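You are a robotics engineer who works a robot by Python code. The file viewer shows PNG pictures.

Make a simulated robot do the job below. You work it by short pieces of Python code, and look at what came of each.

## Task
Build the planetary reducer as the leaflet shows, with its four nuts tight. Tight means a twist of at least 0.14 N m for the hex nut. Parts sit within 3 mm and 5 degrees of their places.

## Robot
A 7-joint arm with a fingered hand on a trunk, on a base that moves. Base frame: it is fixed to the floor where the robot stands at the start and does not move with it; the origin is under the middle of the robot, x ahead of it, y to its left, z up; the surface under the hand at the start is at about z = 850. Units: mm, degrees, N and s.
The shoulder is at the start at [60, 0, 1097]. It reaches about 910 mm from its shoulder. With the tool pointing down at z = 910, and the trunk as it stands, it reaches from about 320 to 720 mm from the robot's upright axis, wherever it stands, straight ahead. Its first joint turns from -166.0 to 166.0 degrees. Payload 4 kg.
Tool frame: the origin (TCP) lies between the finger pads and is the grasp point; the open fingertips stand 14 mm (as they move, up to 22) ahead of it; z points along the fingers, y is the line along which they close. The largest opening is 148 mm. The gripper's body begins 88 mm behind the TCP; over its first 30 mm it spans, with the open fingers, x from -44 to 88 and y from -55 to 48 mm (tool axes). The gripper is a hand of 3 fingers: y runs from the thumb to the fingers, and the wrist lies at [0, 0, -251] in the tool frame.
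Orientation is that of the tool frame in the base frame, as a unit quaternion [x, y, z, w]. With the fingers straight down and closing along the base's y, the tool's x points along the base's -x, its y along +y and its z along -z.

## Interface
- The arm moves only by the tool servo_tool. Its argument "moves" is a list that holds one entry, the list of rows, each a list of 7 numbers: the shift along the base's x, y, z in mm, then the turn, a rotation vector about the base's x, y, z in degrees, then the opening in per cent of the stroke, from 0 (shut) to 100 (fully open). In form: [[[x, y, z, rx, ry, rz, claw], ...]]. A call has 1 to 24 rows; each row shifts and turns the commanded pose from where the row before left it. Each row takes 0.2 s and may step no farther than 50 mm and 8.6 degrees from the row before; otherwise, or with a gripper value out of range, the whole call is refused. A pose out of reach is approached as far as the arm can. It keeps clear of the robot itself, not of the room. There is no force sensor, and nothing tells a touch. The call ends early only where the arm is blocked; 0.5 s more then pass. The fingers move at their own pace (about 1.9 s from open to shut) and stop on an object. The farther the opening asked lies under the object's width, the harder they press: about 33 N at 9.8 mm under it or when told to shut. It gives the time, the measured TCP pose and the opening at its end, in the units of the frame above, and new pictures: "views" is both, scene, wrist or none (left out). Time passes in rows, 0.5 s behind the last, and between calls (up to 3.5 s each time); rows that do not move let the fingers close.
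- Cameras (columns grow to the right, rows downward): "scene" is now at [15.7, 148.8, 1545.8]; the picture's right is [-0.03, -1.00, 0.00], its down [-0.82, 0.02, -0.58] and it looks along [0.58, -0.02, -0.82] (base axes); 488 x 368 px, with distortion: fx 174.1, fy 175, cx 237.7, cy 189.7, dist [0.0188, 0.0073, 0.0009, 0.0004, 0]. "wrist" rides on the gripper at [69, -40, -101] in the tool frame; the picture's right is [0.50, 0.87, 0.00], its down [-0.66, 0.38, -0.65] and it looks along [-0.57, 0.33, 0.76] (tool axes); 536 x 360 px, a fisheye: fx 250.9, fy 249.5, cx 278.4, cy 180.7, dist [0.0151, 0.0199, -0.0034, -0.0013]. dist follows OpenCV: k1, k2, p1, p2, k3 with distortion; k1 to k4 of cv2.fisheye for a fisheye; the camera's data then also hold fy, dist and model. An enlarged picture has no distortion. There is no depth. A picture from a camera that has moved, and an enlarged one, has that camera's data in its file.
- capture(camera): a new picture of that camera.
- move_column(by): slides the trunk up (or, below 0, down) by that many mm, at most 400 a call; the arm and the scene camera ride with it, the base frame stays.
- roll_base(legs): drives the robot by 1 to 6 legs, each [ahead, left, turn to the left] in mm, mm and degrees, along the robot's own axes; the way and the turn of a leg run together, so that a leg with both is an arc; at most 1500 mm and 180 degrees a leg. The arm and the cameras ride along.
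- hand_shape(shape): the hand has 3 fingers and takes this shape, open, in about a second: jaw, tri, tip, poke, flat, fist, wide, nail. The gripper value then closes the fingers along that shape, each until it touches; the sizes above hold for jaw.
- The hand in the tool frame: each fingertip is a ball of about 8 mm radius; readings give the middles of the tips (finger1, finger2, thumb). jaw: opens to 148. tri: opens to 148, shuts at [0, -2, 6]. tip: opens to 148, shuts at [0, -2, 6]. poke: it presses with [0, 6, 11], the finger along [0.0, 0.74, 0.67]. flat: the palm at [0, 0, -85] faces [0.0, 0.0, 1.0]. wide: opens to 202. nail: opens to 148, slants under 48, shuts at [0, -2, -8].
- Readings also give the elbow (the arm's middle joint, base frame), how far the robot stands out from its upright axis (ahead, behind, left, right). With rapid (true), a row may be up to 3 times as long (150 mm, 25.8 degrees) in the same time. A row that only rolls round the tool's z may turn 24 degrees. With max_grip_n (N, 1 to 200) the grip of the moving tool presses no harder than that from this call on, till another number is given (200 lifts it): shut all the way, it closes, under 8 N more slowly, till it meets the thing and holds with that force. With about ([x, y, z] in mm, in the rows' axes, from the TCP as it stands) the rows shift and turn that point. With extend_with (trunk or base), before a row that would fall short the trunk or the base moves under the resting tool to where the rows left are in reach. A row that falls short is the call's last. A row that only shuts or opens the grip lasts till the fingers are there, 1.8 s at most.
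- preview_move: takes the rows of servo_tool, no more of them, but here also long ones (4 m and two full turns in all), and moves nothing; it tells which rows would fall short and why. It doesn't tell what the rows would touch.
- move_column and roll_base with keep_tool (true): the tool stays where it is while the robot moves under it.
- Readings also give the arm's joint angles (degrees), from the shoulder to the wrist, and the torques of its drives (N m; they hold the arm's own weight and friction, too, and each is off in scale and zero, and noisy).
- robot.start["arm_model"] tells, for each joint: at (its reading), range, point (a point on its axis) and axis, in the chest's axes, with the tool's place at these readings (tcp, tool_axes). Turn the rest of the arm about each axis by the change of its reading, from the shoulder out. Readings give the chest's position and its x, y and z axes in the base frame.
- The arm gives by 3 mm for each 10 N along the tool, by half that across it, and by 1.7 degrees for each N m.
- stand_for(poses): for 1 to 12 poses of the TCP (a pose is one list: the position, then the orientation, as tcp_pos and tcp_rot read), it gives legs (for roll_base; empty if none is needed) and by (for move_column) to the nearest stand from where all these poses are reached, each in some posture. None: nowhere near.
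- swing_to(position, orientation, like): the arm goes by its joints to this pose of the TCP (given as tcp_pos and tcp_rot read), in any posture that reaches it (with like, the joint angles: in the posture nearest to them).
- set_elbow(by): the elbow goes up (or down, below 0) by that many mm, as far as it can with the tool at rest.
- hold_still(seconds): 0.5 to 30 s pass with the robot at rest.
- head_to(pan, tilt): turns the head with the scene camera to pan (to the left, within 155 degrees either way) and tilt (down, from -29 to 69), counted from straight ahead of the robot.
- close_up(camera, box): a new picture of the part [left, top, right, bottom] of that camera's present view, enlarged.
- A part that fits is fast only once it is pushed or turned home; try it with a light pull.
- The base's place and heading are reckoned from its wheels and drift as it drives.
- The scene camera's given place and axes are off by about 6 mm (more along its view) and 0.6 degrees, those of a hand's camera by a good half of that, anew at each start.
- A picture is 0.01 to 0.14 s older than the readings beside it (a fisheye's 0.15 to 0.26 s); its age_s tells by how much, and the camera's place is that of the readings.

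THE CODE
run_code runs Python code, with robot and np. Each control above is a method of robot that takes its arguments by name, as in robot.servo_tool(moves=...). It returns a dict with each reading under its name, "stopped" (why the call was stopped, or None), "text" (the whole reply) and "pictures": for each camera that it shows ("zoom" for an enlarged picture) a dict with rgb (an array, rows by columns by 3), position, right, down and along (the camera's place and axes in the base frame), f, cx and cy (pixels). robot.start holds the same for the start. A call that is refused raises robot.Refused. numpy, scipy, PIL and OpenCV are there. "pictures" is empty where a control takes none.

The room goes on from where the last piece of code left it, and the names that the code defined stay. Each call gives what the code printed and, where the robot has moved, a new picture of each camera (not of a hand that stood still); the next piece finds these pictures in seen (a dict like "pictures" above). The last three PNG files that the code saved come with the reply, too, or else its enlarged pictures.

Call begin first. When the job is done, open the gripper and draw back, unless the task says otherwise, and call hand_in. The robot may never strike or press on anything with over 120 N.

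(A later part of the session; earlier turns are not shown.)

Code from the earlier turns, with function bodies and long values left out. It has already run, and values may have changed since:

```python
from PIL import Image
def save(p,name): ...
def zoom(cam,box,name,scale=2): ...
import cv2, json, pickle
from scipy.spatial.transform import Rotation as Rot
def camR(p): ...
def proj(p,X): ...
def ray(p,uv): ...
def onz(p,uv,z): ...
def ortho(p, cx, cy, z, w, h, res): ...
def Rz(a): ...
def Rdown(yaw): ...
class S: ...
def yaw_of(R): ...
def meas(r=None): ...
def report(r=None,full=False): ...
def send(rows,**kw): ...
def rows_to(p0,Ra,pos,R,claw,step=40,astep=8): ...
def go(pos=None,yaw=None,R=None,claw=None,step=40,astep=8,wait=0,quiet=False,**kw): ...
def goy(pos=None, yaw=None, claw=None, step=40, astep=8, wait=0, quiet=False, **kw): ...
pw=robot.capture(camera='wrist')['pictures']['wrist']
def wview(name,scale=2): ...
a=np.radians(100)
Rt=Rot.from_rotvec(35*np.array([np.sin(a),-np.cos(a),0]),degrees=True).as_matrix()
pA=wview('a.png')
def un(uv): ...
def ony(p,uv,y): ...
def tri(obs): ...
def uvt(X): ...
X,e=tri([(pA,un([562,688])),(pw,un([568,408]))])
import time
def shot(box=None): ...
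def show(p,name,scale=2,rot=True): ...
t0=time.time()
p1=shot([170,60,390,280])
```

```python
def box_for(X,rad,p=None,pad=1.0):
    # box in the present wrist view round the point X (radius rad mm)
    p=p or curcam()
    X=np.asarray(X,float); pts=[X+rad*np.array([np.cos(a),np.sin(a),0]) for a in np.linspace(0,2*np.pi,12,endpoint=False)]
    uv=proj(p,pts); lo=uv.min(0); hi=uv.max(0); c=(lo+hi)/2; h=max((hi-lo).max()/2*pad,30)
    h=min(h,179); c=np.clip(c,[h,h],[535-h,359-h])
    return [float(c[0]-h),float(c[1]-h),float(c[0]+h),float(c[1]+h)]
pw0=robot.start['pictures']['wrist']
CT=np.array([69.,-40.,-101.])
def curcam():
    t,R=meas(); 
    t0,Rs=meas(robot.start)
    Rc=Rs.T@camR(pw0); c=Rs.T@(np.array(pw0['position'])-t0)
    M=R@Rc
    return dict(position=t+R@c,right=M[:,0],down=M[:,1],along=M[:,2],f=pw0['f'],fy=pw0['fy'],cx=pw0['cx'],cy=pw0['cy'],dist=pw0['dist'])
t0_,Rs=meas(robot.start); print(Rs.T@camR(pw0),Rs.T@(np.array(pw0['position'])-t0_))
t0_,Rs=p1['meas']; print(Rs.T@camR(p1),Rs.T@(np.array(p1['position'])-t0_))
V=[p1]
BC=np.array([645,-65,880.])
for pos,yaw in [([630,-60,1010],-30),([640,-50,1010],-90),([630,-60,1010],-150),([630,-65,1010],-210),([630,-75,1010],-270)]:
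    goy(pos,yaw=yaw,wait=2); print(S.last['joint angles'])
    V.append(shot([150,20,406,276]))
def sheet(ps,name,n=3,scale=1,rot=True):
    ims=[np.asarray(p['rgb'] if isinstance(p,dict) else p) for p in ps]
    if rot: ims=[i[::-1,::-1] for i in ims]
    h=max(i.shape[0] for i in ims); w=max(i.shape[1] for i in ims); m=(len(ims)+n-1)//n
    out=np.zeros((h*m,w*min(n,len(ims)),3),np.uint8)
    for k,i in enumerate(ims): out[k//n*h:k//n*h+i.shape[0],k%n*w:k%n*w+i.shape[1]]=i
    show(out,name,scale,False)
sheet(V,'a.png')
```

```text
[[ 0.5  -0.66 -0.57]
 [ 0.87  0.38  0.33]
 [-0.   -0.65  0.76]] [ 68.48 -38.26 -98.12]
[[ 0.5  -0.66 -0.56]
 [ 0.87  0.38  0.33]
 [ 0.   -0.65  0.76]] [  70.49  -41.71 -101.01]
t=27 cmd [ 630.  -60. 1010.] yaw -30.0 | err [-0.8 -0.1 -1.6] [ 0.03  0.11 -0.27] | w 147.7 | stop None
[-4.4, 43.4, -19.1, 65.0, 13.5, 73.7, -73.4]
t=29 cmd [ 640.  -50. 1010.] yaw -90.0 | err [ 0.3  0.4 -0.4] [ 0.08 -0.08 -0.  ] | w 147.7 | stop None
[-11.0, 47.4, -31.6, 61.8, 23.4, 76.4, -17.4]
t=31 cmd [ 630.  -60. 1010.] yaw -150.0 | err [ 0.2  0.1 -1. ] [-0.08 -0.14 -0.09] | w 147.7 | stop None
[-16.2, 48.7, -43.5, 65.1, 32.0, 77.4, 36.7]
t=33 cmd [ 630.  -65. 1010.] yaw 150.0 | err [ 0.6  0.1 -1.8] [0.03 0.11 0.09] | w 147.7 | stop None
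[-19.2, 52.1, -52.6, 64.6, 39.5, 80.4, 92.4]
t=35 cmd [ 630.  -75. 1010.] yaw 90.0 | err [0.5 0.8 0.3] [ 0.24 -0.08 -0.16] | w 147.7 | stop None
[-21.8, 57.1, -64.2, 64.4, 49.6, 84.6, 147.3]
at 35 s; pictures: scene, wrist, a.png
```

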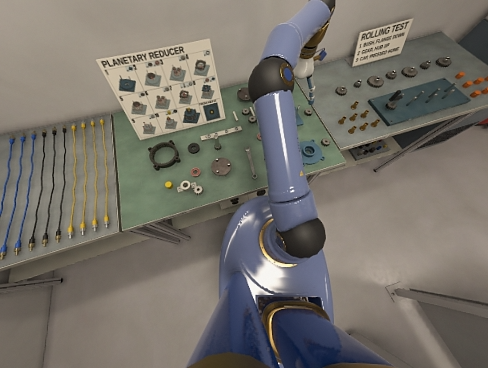

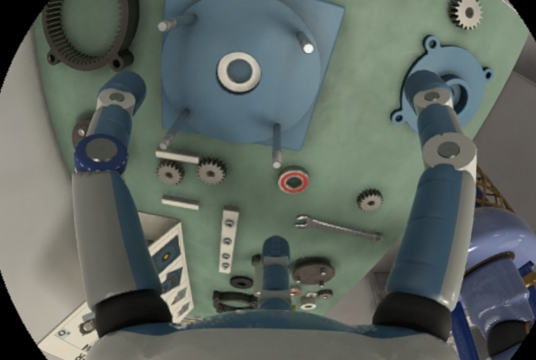

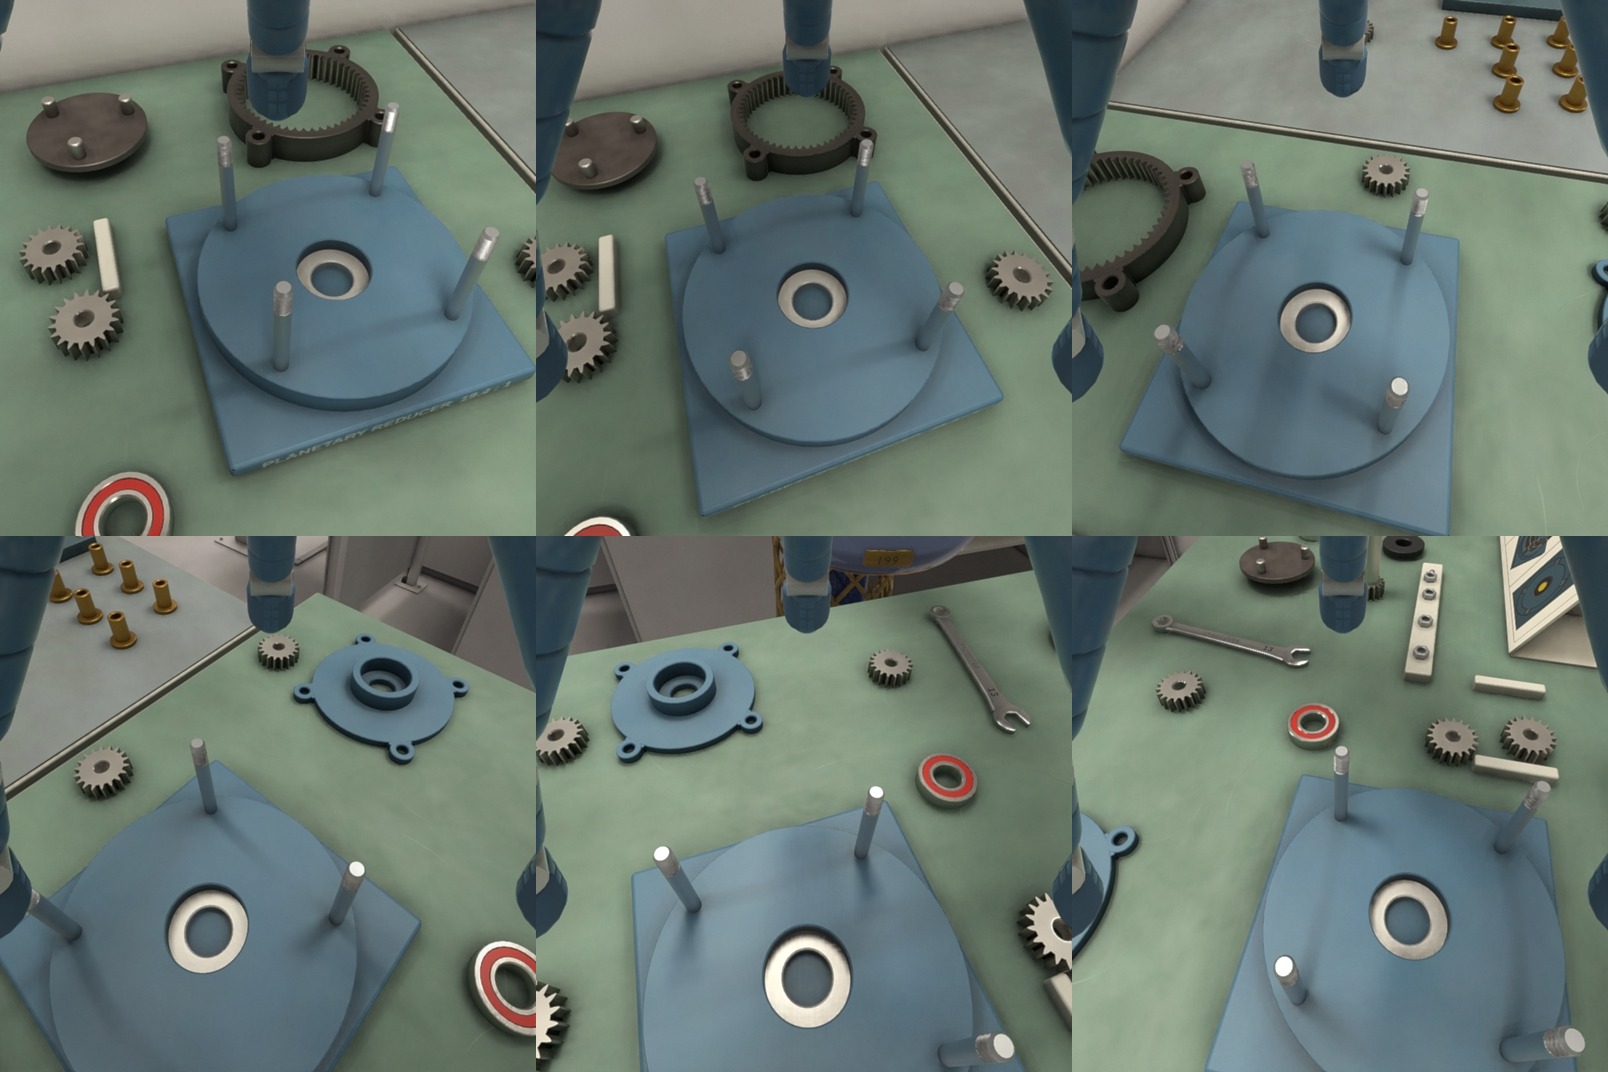

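```python
def R_(uv): return 535-np.array(uv,float)
F={'NL':{0:(283,288),1:(203,358),2:(328,386),3:(357,334),4:(340,257),5:(269,216)},
   'NR':{0:(491,233),1:(420,289),2:(350,194),3:(197,208),4:(126,317),5:(212,430)},
   'FR':{0:(393,106),1:(330,143),2:(175,166),5:(498,506)},
   'FL':{0:(224,140),1:(165,182),2:(90,332),4:(465,510),5:(471,252)},
   'H':{0:(332,280),1:(276,301),2:(244,323),3:(208,395),4:(271,442),5:(335,381)}}
for k,o in F.items(): print(k,tri([(V[i],R_(uv)) for i,uv in o.items()]))
for p in V:
    t,R=p['cmd']; t2,R2=p['meas']
    print(R.T@(p['position']-t),R2.T@(p['position']-t2),Rot.from_matrix(R.T@camR(p)).as_euler('ZYX',degrees=True),Rot.from_matrix(R2.T@camR(p)).as_euler('ZYX',degrees=True))
print('far carrier pins',[tri([(V[0],R_(a)),(V[1],R_(b))]) for a,b in [((75,141),(586-536,164)),((125,100),(638-536,118))]])
print('far ring lugs',[tri([(V[0],R_(a)),(V[1],R_(b)),(V[2],R_(c))]) for a,b,c in [((258,136),(754-536,154),(1110-1072,283))]])
print(tri([(V[0],R_((381,116))),(V[2],R_((1190-1072,176)))]))
```

```text
NL (array([605.4 , -31.59, 939.82]), [3.45, 2.88, 3.33, 3.48, 3.19, 1.44])
NR (array([ 634.8 , -125.75,  939.53]), [3.41, 2.43, 3.08, 2.6, 3.05, 1.73])
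FR (array([727.87, -97.23, 941.6 ]), [1.99, 1.22, 3.19, 0.69])
FL (array([700.28,  -2.95, 940.14]), [2.73, 1.56, 3.63, 2.99, 1.05])
H (array([667.06, -63.52, 861.05]), [3.75, 2.76, 3.31, 2.86, 3.69, 1.86])
[ 70.01 -39.15 -99.1 ] [  70.49  -41.71 -101.01] [ 60.27  -0.27 -40.62] [ 60.    -0.05 -40.68]
[ 69.38 -38.44 -98.2 ] [ 68.75 -38.33 -99.65] [ 60.3   -0.07 -40.78] [ 60.04  -0.1  -40.89]
[ 69.9 -41.1 -98.1] [ 69.64 -41.26 -98.46] [ 60.03   0.17 -41.  ] [ 60.03   0.06 -41.03]
[ 68.45 -40.96 -98.2 ] [ 68.3  -40.84 -99.2 ] [ 60.2    0.14 -40.84] [ 60.11  -0.02 -40.84]
[ 69.23 -40.89 -97.4 ] [ 68.63 -40.34 -99.35] [ 59.89  -0.13 -40.88] [ 59.98  -0.1  -40.77]
[ 67.7 -38.3 -98.5] [ 67.98 -38.13 -98.44] [ 60.25  -0.16 -40.94] [ 60.09   0.03 -40.76]
far carrier pins [(array([773.01, 106.23, 880.79]), [0.59, 0.59]), (array([840.59,  86.29, 868.91]), [0.56, 0.56])]
far ring lugs [(array([793.3 , -19.89, 868.62]), [1.7, 1.49, 3.07])]
(array([ 808.71, -112.56,  874.4 ]), [2.45, 2.45])
at 35 s; pictures: none, as the robot has not moved
```

```python
src=r'''
from scipy.optimize import least_squares
from scipy import ndimage as ndi
EZ=np.array([0,0,1.])
def basis(ax):
    ax=np.asarray(ax,float); ax=ax/np.linalg.norm(ax); e1=np.array([1.,0,0])-ax*ax[0]; e1/=np.linalg.norm(e1); return e1,np.cross(ax,e1),ax
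def circ(c,r,part='all',ax=EZ,n=48,pol=0): return dict(t='c',c=np.asarray(c,float),r=r,part=part,ax=ax,n=n,pol=pol)
def cyl(a,b,r,n=8,pol=0): return dict(t='y',a=np.asarray(a,float),b=np.asarray(b,float),r=r,n=n,pol=pol)
def line(a,b,n=12,pol=0): return dict(t='l',a=np.asarray(a,float),b=np.asarray(b,float),n=n,pol=pol)
def poly(P,T,pol=0): return dict(t='p',P=P,T=T,pol=pol)
def samp(prims,cam,cam0=None):
    cam0=cam if cam0 is None else cam0
    Ps=[];Ts=[];I=[]
    for k,q in enumerate(prims):
        if q['t']=='c':
            e1,e2,ax=basis(q['ax']); pt=q['part']
            if isinstance(pt,str) and pt=='all': t=np.linspace(0,2*np.pi,q['n'],endpoint=False)
            else:
                d=cam0-q['c']; a0=np.arctan2(d@e2,d@e1)
                if isinstance(pt,str): pt={'near':(-75,75),'far':(105,255)}[pt]
                if len(pt)==3: a0=0
                t=a0+np.radians(np.linspace(pt[0],pt[1],q['n']))
            P=q['c']+q['r']*(np.outer(np.cos(t),e1)+np.outer(np.sin(t),e2)); T=np.outer(-np.sin(t),e1)+np.outer(np.cos(t),e2)
        elif q['t']=='y':
            e1,e2,ax=basis(q['b']-q['a']); d=cam-q['a']; dx,dy=d@e1,d@e2; a0=np.arctan2(dy,dx); da=np.arccos(min(q['r']/max(np.hypot(dx,dy),1e-6),1))
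            s=np.linspace(0,1,q['n'])[:,None]; P=[];T=[]
            for sg in (1,-1):
                m=np.cos(a0+sg*da)*e1+np.sin(a0+sg*da)*e2; P.append(q['a']+s*(q['b']-q['a'])+q['r']*m); T.append(np.tile(ax*sg,(q['n'],1)))
            P=np.vstack(P);T=np.vstack(T)
        elif q['t']=='l':
            s=np.linspace(0,1,q['n'])[:,None]; d=q['b']-q['a']; P=q['a']+s*d; T=np.tile(d/np.linalg.norm(d),(q['n'],1))
        else: P=q['P'];T=q['T']
        Ps.append(P);Ts.append(T);I.append(np.full(len(P),k))
    return np.vstack(Ps),np.vstack(Ts),np.concatenate(I)
def setpose(p,pos,R):
    q=dict(p); q['position']=np.array(pos,float); q['right']=R[:,0].copy(); q['down']=R[:,1].copy(); q['along']=R[:,2].copy(); return q
def pj(p,X,pos,R):
    Xc=(X-pos)@R; return np.c_[p['f']*Xc[:,0]/Xc[:,2]+p['cx'],p['f']*Xc[:,1]/Xc[:,2]+p['cy']]
def prep(p):
    if '_im' not in p:
        im=np.asarray(p['rgb']).astype(np.float32); p['_im']=cv2.GaussianBlur(im,(0,0),0.7)
    return p['_im']
def edges(p,prims,L,thr=2.0,pos=None,R=None,mask=None):
    pos=np.asarray(p['position'],float) if pos is None else pos; R=camR(p) if R is None else R
    P,T,I=samp(prims,pos); u=pj(p,P,pos,R); t=pj(p,P+0.05*T,pos,R)-u; t/=np.linalg.norm(t,axis=1)[:,None]+1e-12; n=np.c_[t[:,1],-t[:,0]]
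    im=prep(p); H,W=im.shape[:2]; s=np.arange(-L-1,L+1.01,0.5); acc=0
    for o in (-1.5,0,1.5):
        g=(u[:,None,:]+s[None,:,None]*n[:,None,:]+o*t[:,None,:]).astype(np.float32)
        acc=acc+cv2.remap(im,g[...,0],g[...,1],cv2.INTER_LINEAR,borderMode=cv2.BORDER_REPLICATE)/3
    d=(acc[:,2:]-acc[:,:-2]); G=np.sqrt((d**2).sum(2)/3); ss=s[1:-1]
    pol=np.array([prims[i]['pol'] for i in I]); sg=np.sign(d.sum(2))*pol[:,None]; G=np.where(sg<0,0,G)
    pk=np.zeros_like(G,bool); pk[:,1:-1]=(G[:,1:-1]>=G[:,:-2])&(G[:,1:-1]>G[:,2:])
    sc=np.where(pk,np.sqrt(G)*np.exp(-0.5*(ss/(L*0.9))**2),0); j=np.clip(sc.argmax(1),1,len(ss)-2); k=np.arange(len(j))
    a,b,c=G[k,j-1],G[k,j],G[k,j+1]; off=np.clip(0.5*(a-c)/(a-2*b+c-1e-9),-1,1)*0.5
    q=u+(ss[j]+off)[:,None]*n
    ok=(sc.max(1)>0)&(b>thr)&(u[:,0]>3)&(u[:,0]<W-4)&(u[:,1]>3)&(u[:,1]<H-4)&(((P-pos)@R)[:,2]>5)
    m=p.get('mask') if mask is None else mask
    if m is not None:
        ui=np.clip(np.round(u).astype(int),0,[W-1,H-1]); ok&=~m[ui[:,1],ui[:,0]]
    w=np.where(ok,np.minimum(1,np.sqrt(b/(3*thr))),0)
    return q,n,w,I
def fit(views,model,par,free,Ls=(8,4,2.5),cams=None,prior=None,thr=2.0,fs=0.4,verbose=False):
    # model(par,i)->prims ; cams: None fixed | (sig_mm,sig_deg) each view free | ('shared',sig_mm,sig_deg)
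    par=dict(par); nv=len(views); nf=len(free)
    C0=[(np.asarray(v['position'],float),camR(v)) for v in views]
    shared=cams is not None and cams[0]=='shared'; sg=cams[-2:] if cams is not None else None
    nc=0 if cams is None else (1 if shared else nv)
    x=np.r_[[par[k] for k in free],np.zeros(6*nc)]; x0=x.copy()
    def unpack(x):
        q=dict(par); q.update(zip(free,x[:nf])); C=[]
        for i in range(nv):
            if nc==0: C.append(C0[i]); continue
            d=x[nf+6*(0 if shared else i):][:6]; C.append((C0[i][0]+d[:3],Rot.from_rotvec(d[3:],degrees=True).as_matrix()@C0[i][1]))
        return q,C
    for L in Ls:
        q,C=unpack(x); E=[edges(views[i],model(q,i),L,thr,*C[i]) for i in range(nv)]; Cf=[c[0] for c in C]
        def res(x,raw=False):
            q,C=unpack(x); out=[]
            for i in range(nv):
                P,T,I=samp(model(q,i),C[i][0],Cf[i]); u=pj(views[i],P,*C[i]); e=((u-E[i][0])*E[i][1]).sum(1)
                out.append(e if raw else e*E[i][2])
            if raw: return out
            e=np.concatenate(out); f=max(fs,L/8); e=np.sign(e)*f*np.sqrt(np.log1p((e/f)**2))
            ex=[]
            for i in range(nc): d=x[nf+6*i:][:6]; ex+=list(d[:3]/sg[0]*0.5)+list(d[3:]/sg[1]*0.5)
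            if prior:
                for k,(m,s) in prior.items(): ex.append((q[k]-m)/s*0.5)
            return np.r_[e,ex]
        sol=least_squares(res,x,diff_step=None,x_scale=1.0,max_nfev=25,method='lm'); x=sol.x
    q,C=unpack(x); rr=res(x,True)
    info=dict(E=E,res=rr,inl=[float(((np.abs(r)<1)&(e[2]>0)).mean()) for r,e in zip(rr,E)],mad=[float(np.median(np.abs(r[e[2]>0]))) if (e[2]>0).any() else 9 for r,e in zip(rr,E)])
    try: info['sd']=dict(zip(free,np.round(0.5*np.sqrt(np.diag(np.linalg.inv(sol.jac.T@sol.jac)))[:nf],3)))
    except Exception: info['sd']=None
    info['cost']=sol.cost
    return q,[setpose(v,*c) for v,c in zip(views,C)],info
def overlay(p,prims,scale=2,col=(255,255,0),im=None,E=None,gain=1.0):
    if im is None: im=np.clip(cv2.resize(np.asarray(p['rgb']).astype(np.uint8),None,fx=scale,fy=scale,interpolation=cv2.INTER_CUBIC).astype(float)*gain,0,255).astype(np.uint8)
    pos=np.asarray(p['position'],float); P,T,I=samp(prims,pos); u=proj(p,P)
    for a in (u+0.5)*scale-0.5:
        if np.all(np.abs(a)<5000): cv2.circle(im,(int(round(a[0]*4)),int(round(a[1]*4))),4,col,-1,cv2.LINE_AA,2)
    return im
def pr(d,keys=None): print({k:round(float(v),2) for k,v in d.items() if keys is None or k in keys})
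'''
open('vis.py','w').write(src); exec(src)
def studs(b): return [np.array([b['x']+b['Rs']*np.cos(np.radians(b['a']+45+90*k)),b['y']+b['Rs']*np.sin(np.radians(b['a']+45+90*k))]) for k in range(4)]
def base_model(b,i=0):
    c=lambda z: [b['x'],b['y'],z]
    M=[circ(c(b['zd']),b['Rd'],n=90),circ(c(b['zd']),b['Rp'],n=40),circ(c(b['zw']),b['Rw'],n=30),circ(c(b['zw']),b['Rp'],(110,250),n=16)]
    for s in studs(b):
        M+=[cyl([*s,b['zd']+6],[*s,b['zt']-16],b['rs'],n=10),circ([*s,b['zt']],b['rt'],n=10),circ([*s,b['zd']],b['rs'],'near',n=6)]
    return M
B=dict(x=667,y=-64,a=17.2,Rs=70,zd=872,Rd=77,Rp=20.5,zw=861,Rw=11,zt=940,rs=4,rt=3.3)
sheet([overlay(p,base_model(B),1) for p in V],'a.png')
```

```text
at 35 s; pictures: a.png
```

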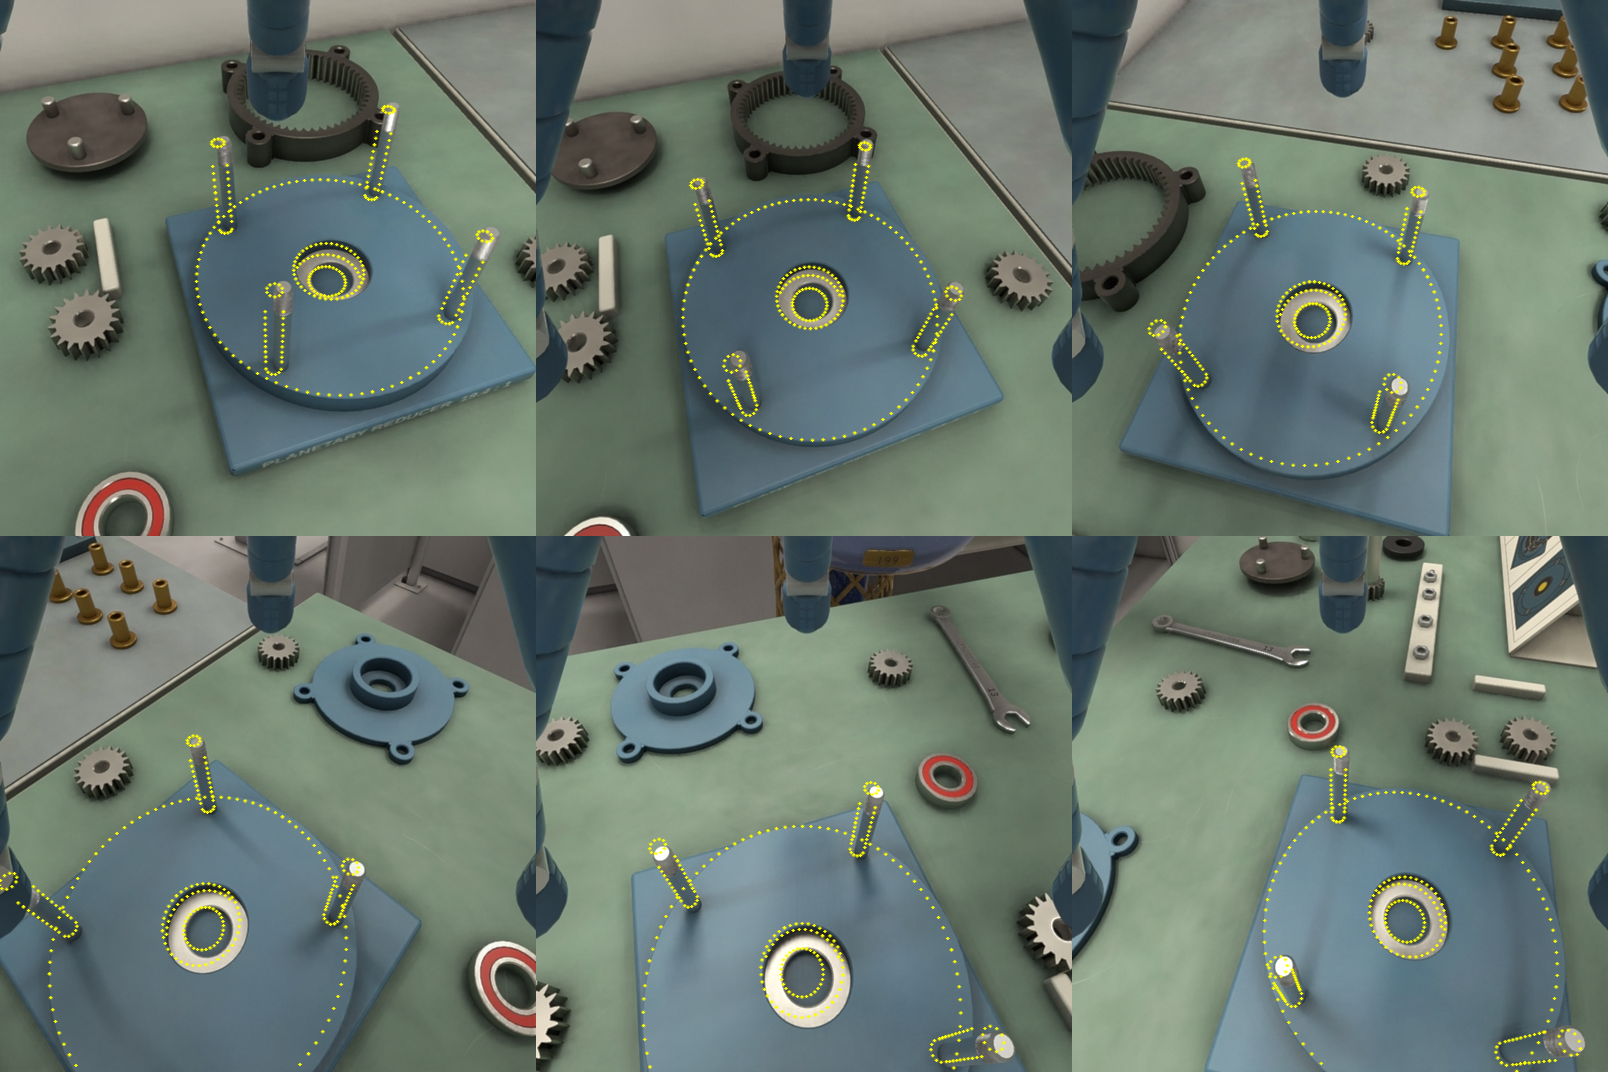

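```python
# hand-eye: camera in tool frame
S.ct=np.array([69.,-40,-101]); S.cR=Rot.from_euler('ZYX',[60.03,-0.02,-40.83],degrees=True).as_matrix()
def repose(p,key='cmd'):
    t,R=p[key]; return setpose(p,t+R@S.ct,R@S.cR)
names=list(F)
def resid(x):
    out=[]
    ct=np.array([69.,-40,-99])+x[:3]; cR=S.cR@Rot.from_rotvec(x[3:6],degrees=True).as_matrix()
    for k,nm in enumerate(names):
        for i,uv in F[nm].items():
            t,R=V[i]['cmd']; out+=list(pj(V[i],x[6+3*k:9+3*k][None],t+R@ct,R@cR)[0]-R_(uv))
    return np.r_[out,x[:3]/3*2,x[3:6]/0.35*2]
x0=np.r_[np.zeros(6),np.concatenate([tri([(V[i],R_(uv)) for i,uv in F[k].items()])[0] for k in names])]
sol=least_squares(resid,x0); print(sol.x[:6],sol.x[6:].reshape(-1,3),np.abs(sol.fun).max(),sol.fun.std())
S.ct=np.array([69.,-40,-99])+sol.x[:3]; S.cR=S.cR@Rot.from_rotvec(sol.x[3:6],degrees=True).as_matrix()
X=sol.x[6:].reshape(-1,3); B.update(x=X[:4,0].mean(),y=X[:4,1].mean(),zt=X[:4,2].mean(),zw=X[4,2]); B['zd']=B['zw']+11
V2=[repose(p) for p in V]
B,V3,info=fit(V2,base_model,B,['x','y','a','zd','Rd','Rp','zw','Rw','zt','rs','rt'],Ls=(7,5,3,2),cams=(1.0,0.2))
pr(B); print(info['inl'],info['mad'],info['sd'])
for p in V3:
    t,R=p['cmd']; t2,R2=p['meas']
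    print(R.T@(p['position']-t),R2.T@(p['position']-t2),Rot.from_matrix(R.T@camR(p)).as_euler('ZYX',degrees=True),Rot.from_matrix(R2.T@camR(p)).as_euler('ZYX',degrees=True))
show(overlay(V3[1],base_model(B),2),'a.png',1)
```

```text
[-2.63  3.77  0.    0.47 -0.05  0.21] [[ 606.61  -32.89  943.77]
 [ 635.36 -124.89  943.66]
 [ 727.05  -96.65  942.95]
 [ 698.8    -4.21  943.27]
 [ 667.06  -64.09  864.7 ]] 4.560734507871189 1.8118954902226276
{'x': 668.25, 'y': -65.04, 'a': 17.57, 'Rs': 70.0, 'zd': 869.83, 'Rd': 80.03, 'Rp': 22.04, 'zw': 859.88, 'Rw': 13.29, 'zt': 939.94, 'rs': 4.02, 'rt': 3.03}
[0.9, 0.85625, 0.909375, 0.740625, 0.66875, 0.834375] [0.2109834476018937, 0.16673692292280162, 0.16572145257099397, 0.12822914856793705, 0.16284212785198465, 0.21367764770019404] {'x': np.float64(0.418), 'y': np.float64(0.423), 'a': np.float64(0.079), 'zd': np.float64(0.43), 'Rd': np.float64(0.031), 'Rp': np.float64(0.023), 'zw': np.float64(0.438), 'Rw': np.float64(0.031), 'zt': np.float64(0.414), 'rs': np.float64(0.013), 'rt': np.float64(0.018)}
[ 69.42 -36.5  -99.74] [  69.92  -39.07 -101.66] [ 60.3   -0.17 -40.04] [ 60.04   0.05 -40.1 ]
[ 69.02 -37.7  -99.28] [  68.4   -37.59 -100.72] [ 60.29   0.01 -40.2 ] [ 60.02  -0.02 -40.31]
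[ 67.8  -36.39 -98.78] [ 67.54 -36.55 -99.13] [ 60.04   0.09 -40.53] [ 60.04  -0.02 -40.56]
[ 67.84 -35.67 -98.93] [ 67.7  -35.55 -99.93] [ 60.41   0.19 -40.37] [ 60.32   0.02 -40.37]
[ 68.99 -36.93 -97.98] [ 68.38 -36.38 -99.93] [ 60.07   0.04 -40.54] [ 60.17   0.07 -40.43]
[ 68.69 -38.05 -99.29] [ 68.96 -37.88 -99.24] [ 60.11  -0.02 -40.47] [ 59.95   0.17 -40.3 ]
at 35 s; pictures: a.png
```

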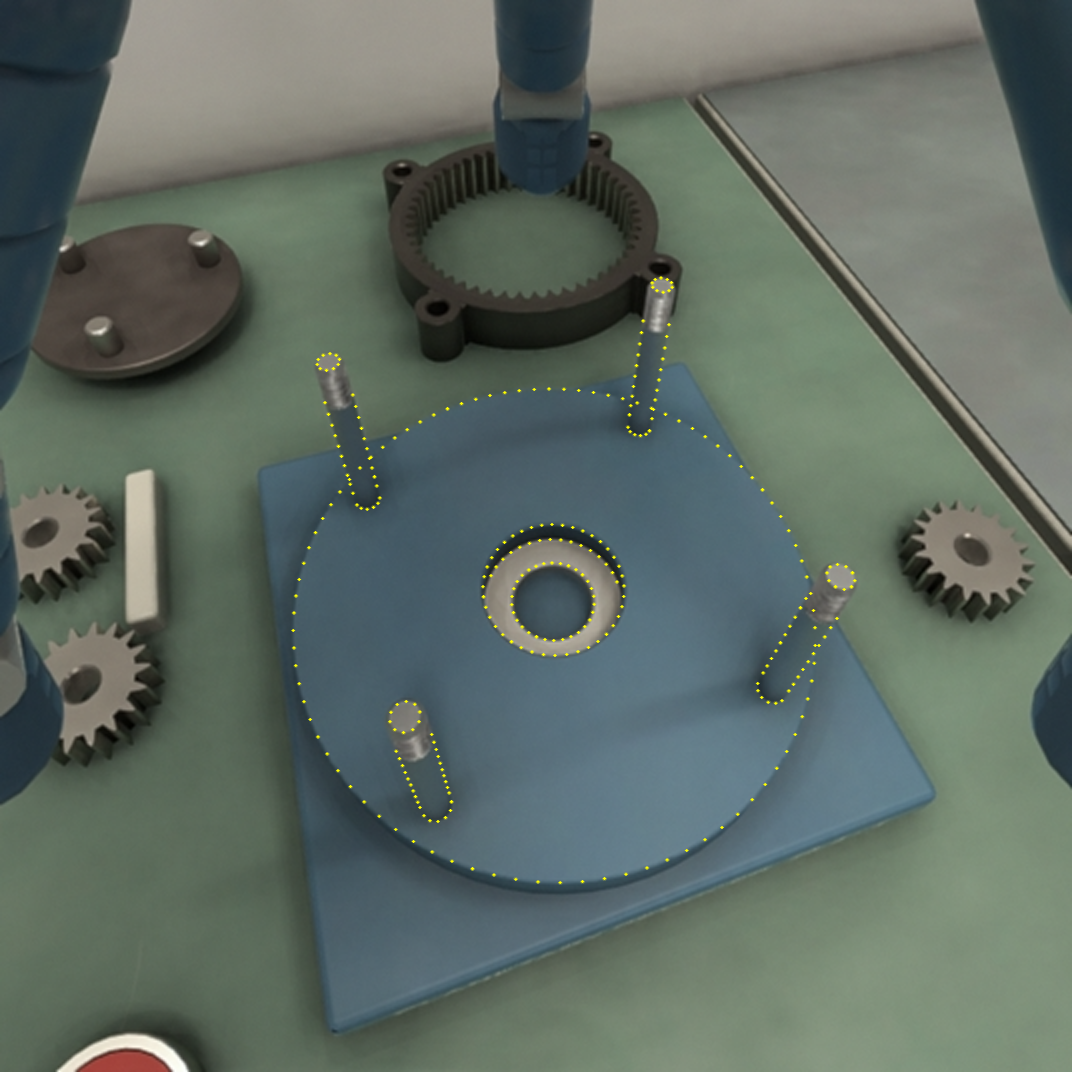

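```python
sh=np.array([0.4,0.5,-1.4]); S.pos=S.pos+sh
S.ct=np.array([68.6,-36.9,-100.3]); S.cR=Rot.from_euler('ZYX',[60.15,0.03,-40.36],degrees=True).as_matrix()
B['x']+=0.4;B['y']+=0.5
for k in ('zd','zw','zt'): B[k]-=0.1
def shot(box=None):
    if box is None: p=robot.capture(camera='wrist')['pictures']['wrist']
    else: p=robot.close_up(camera='wrist',box=[float(b) for b in box])['pictures']['zoom']
    p=dict(p); p['cmd']=(S.pos.copy(),S.R.copy()); p['meas']=meas(); p['q']=S.last['joint angles']; p['given']=(np.array(p['position']),camR(p)); p['box']=box
    return repose(p)
def curcam():
    return setpose(dict(f=pw0['f'],fy=pw0['fy'],cx=pw0['cx'],cy=pw0['cy'],dist=pw0['dist']),S.pos+S.R@S.ct,S.R@S.cR)
def look(X,rad): return shot(box_for(X,rad))
def tilted(yaw,t):
    a=np.radians(yaw+30); return Rot.from_rotvec(t*np.array([np.sin(a),-np.cos(a),0]),degrees=True).as_matrix()@Rdown(yaw)
goy([560,-120,1040],yaw=-280)
goy([500,-120,1000],yaw=-280)
go([490,-70,935],R=tilted(80,25)); report(full=True)
pa=look([370,222,865],70); show(pa,'a.png')
go([500,-120,1000],R=Rdown(80)); S.yaw=-280
goy([520,0,1020],yaw=-150)
goy([520,70,1000],yaw=-22)
go([530,70,930],R=tilted(-22,25)); report(full=True)
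pb=look([815,110,865],70); show(pb,'b.png')
```

```text
t=36 cmd [ 560. -120. 1040.] yaw 80.0 | err [ 0.7  0.9 -0.3] [-0.01 -0.16 -0.14] | w 147.7 | stop None
t=37 cmd [ 500. -120. 1000.] yaw 80.0 | err [-0.   0.6 -0.3] [-0.01 -0.16 -0.14] | w 147.7 | stop None
t=38 cmd [490. -70. 935.] yaw 80.0 | err [-0.9  1.2  1. ] [-0.04 -0.22  0.15] | w 147.7 | stop None
t=38 cmd [490. -70. 935.] yaw 80.0 | err [-0.9  1.2  1. ] [-0.04 -0.22  0.15] | w 147.7 | stop None
  q [-17.8, 50.4, -56.7, 95.3, 54.1, 85.4, 134.0] tau [0.06, -15.15, -5.16, -3.58, 0.33, 0.29, 0.0] elbow [327.4, 52.4, 1294.6] chest [-0.4, -1.0, 1096.0] 
  tips [[70.2, 40.9, 5.9], [-70.9, 41.4, 5.6], [-0.1, -82.9, 6.1]]
t=40 cmd [ 500. -120. 1000.] yaw 80.0 | err [-0.   0.7  0.1] [ 0.16 -0.01 -0.07] | w 147.7 | stop None
t=43 cmd [ 520.    0. 1020.] yaw -150.0 | err [ 0.5  2.  -0.1] [-0.11 -0.03 -0.09] | w 147.7 | stop None
t=47 cmd [ 520.   70. 1000.] yaw -22.0 | err [1.  1.6 1.1] [0.02 0.11 0.21] | w 147.7 | stop None
t=48 cmd [530.  70. 930.] yaw -22.0 | err [-0.2  1.9  1.3] [-0.19 -0.13 -0.02] | w 147.7 | stop None
t=48 cmd [530.  70. 930.] yaw -22.0 | err [-0.2  1.9  1.3] [-0.19 -0.13 -0.02] | w 147.7 | stop None
  q [-17.4, 20.7, -9.7, 124.1, 15.0, 10.8, -73.0] tau [0.18, -12.04, -0.26, -4.49, 0.15, -0.44, 0.02] elbow [208.3, 42.2, 1399.0] chest [1.0, 0.7, 1097.0] 
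  tips [[70.2, 40.9, 5.9], [-70.9, 41.4, 5.6], [-0.1, -82.9, 6.1]]
at 48 s; pictures: scene, wrist, a.png, b.png
```

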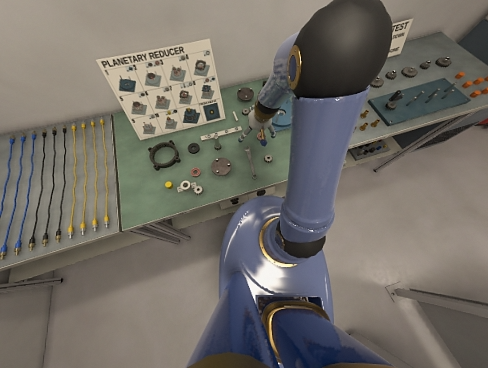

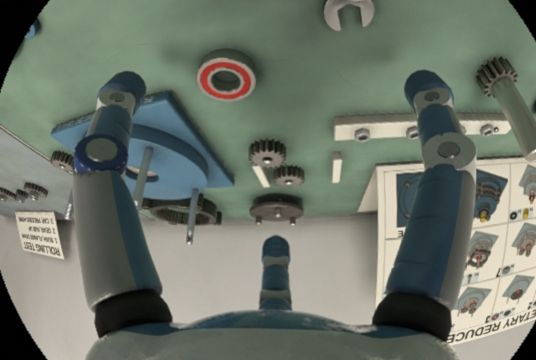

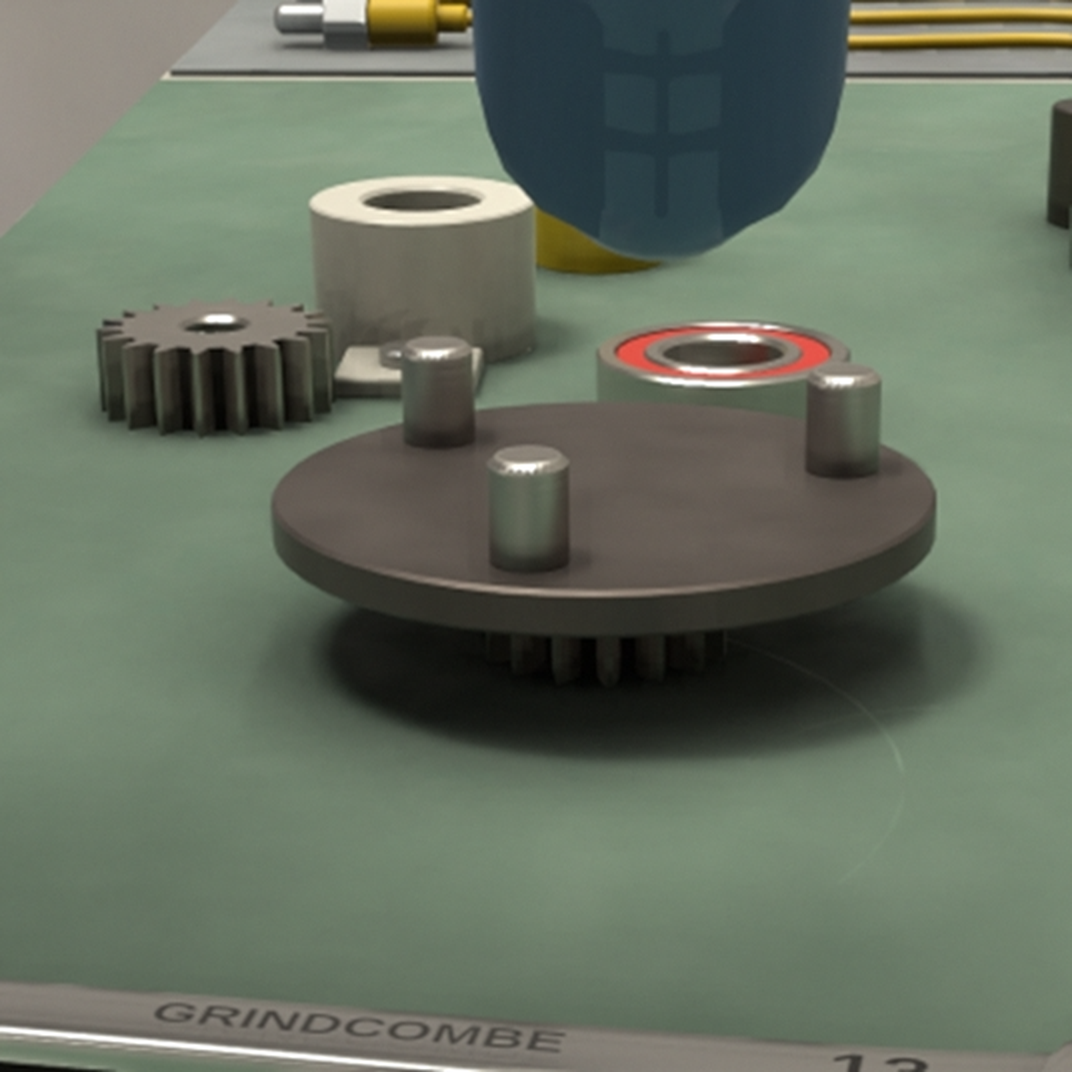

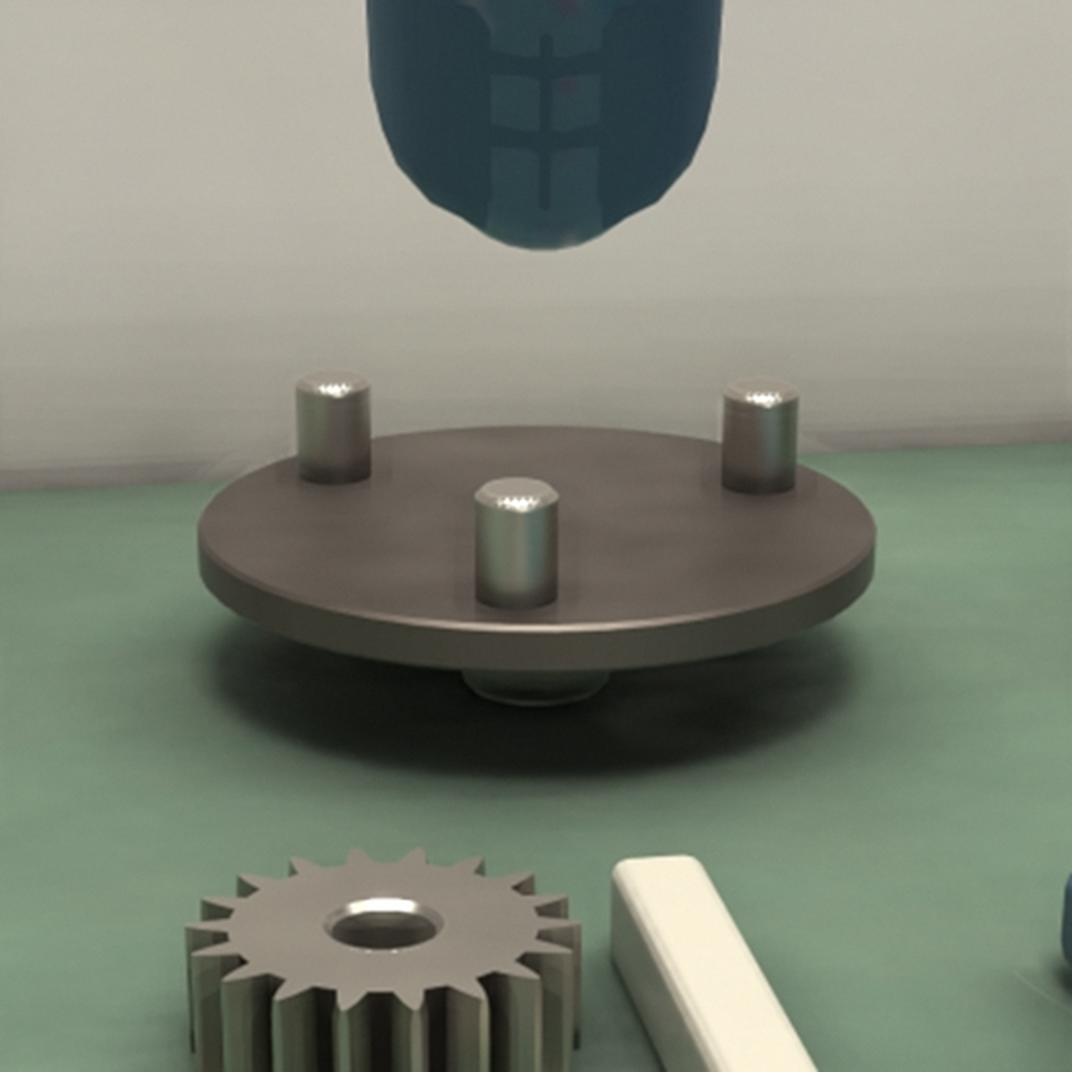

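```python
go([500,70,1040],R=Rdown(-22)); S.yaw=-22
goy([470,300,1060],yaw=-12)
go([500,360,1020],R=tilted(-12,10)); report(full=True)
p=shot([110,10,450,350]); show(p,'a.png')
```

```text
t=50 cmd [ 500.   70. 1040.] yaw -22.0 | err [0.7 1.5 1.5] [-0.   0.   0.1] | w 147.7 | stop None
t=51 cmd [ 470.  300. 1060.] yaw -12.0 | err [-1.4  2.6  1.6] [-0.2   0.25  0.18] | w 147.7 | stop None
t=52 cmd [ 500.  360. 1020.] yaw -12.0 | err [-0.6  1.5 -1. ] [-0.04  0.19  0.13] | w 147.7 | stop None
t=52 cmd [ 500.  360. 1020.] yaw -12.0 | err [-0.6  1.5 -1. ] [-0.04  0.19  0.13] | w 147.7 | stop None
  q [-48.1, 33.9, -10.6, 78.9, 2.7, 58.6, -39.6] tau [-0.3, -16.35, -0.76, -6.35, 0.06, -0.12, -0.01] elbow [210.4, 161.0, 1358.2] chest [0.4, 0.1, 1095.8] 
  tips [[70.2, 40.9, 5.9], [-70.9, 41.4, 5.6], [-0.1, -82.9, 6.1]]
at 52 s; pictures: scene, wrist, a.png
```

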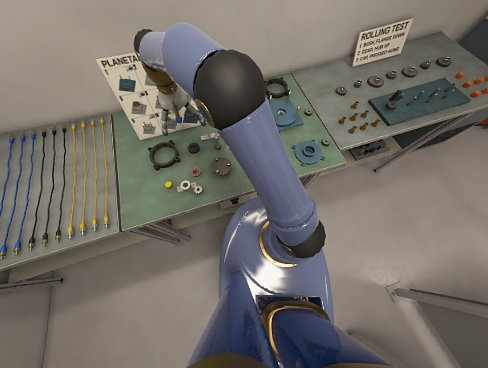

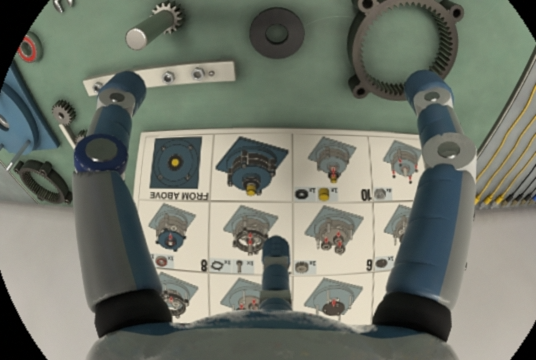

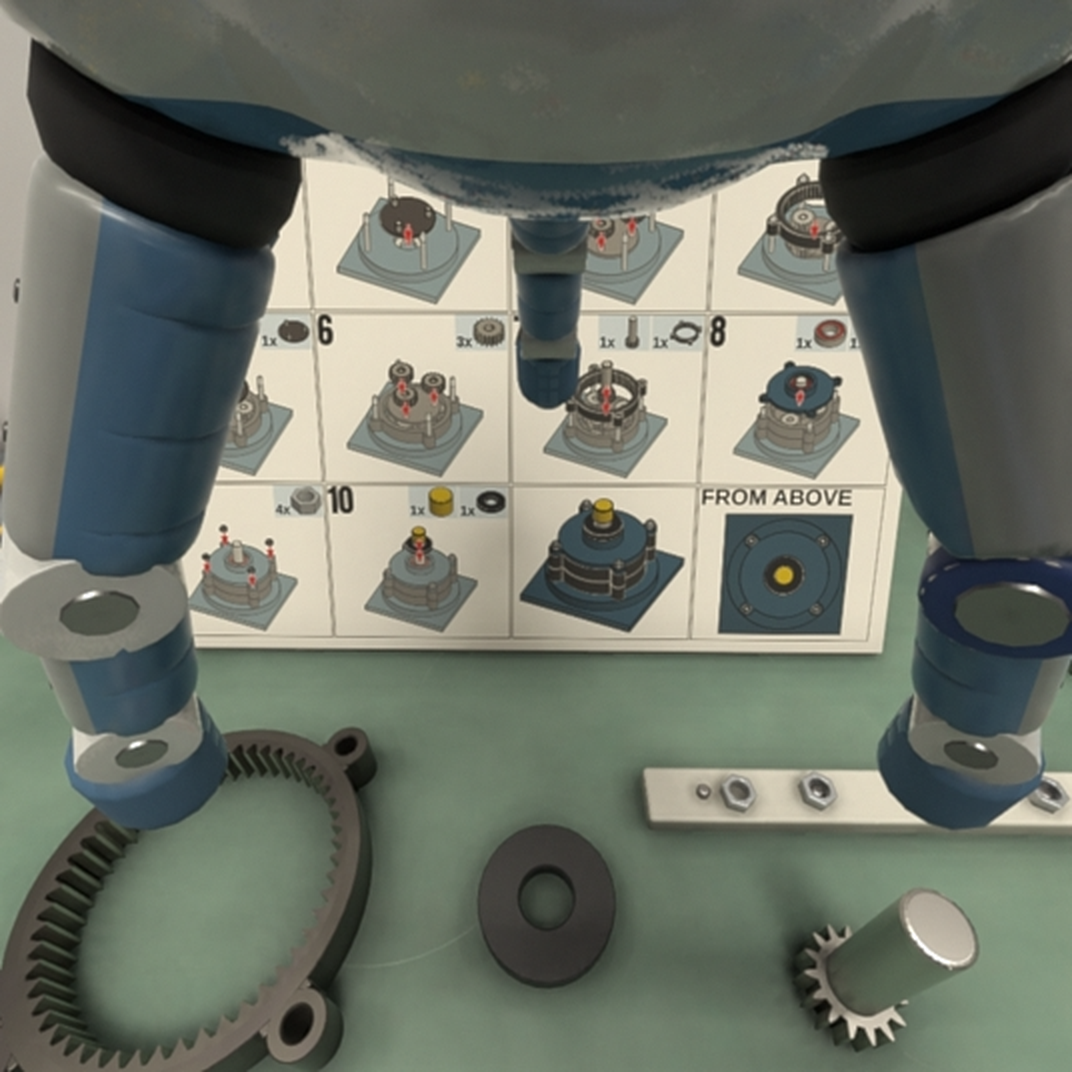

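```python
a=shot([135,195,225,285]); b=shot([200,195,290,285]); c=shot([205,125,295,215]); d=shot([285,125,375,215])
sheet([b,a,d,c],'a.png',n=2,scale=1.3)
e=shot([150,30,250,130]); f=shot([230,0,320,90]); g=shot([330,0,470,140]); h=shot([110,0,200,90])
sheet([e,f,g,h],'b.png',n=2,scale=1.2)
```

```text
at 52 s; pictures: a.png, b.png
```

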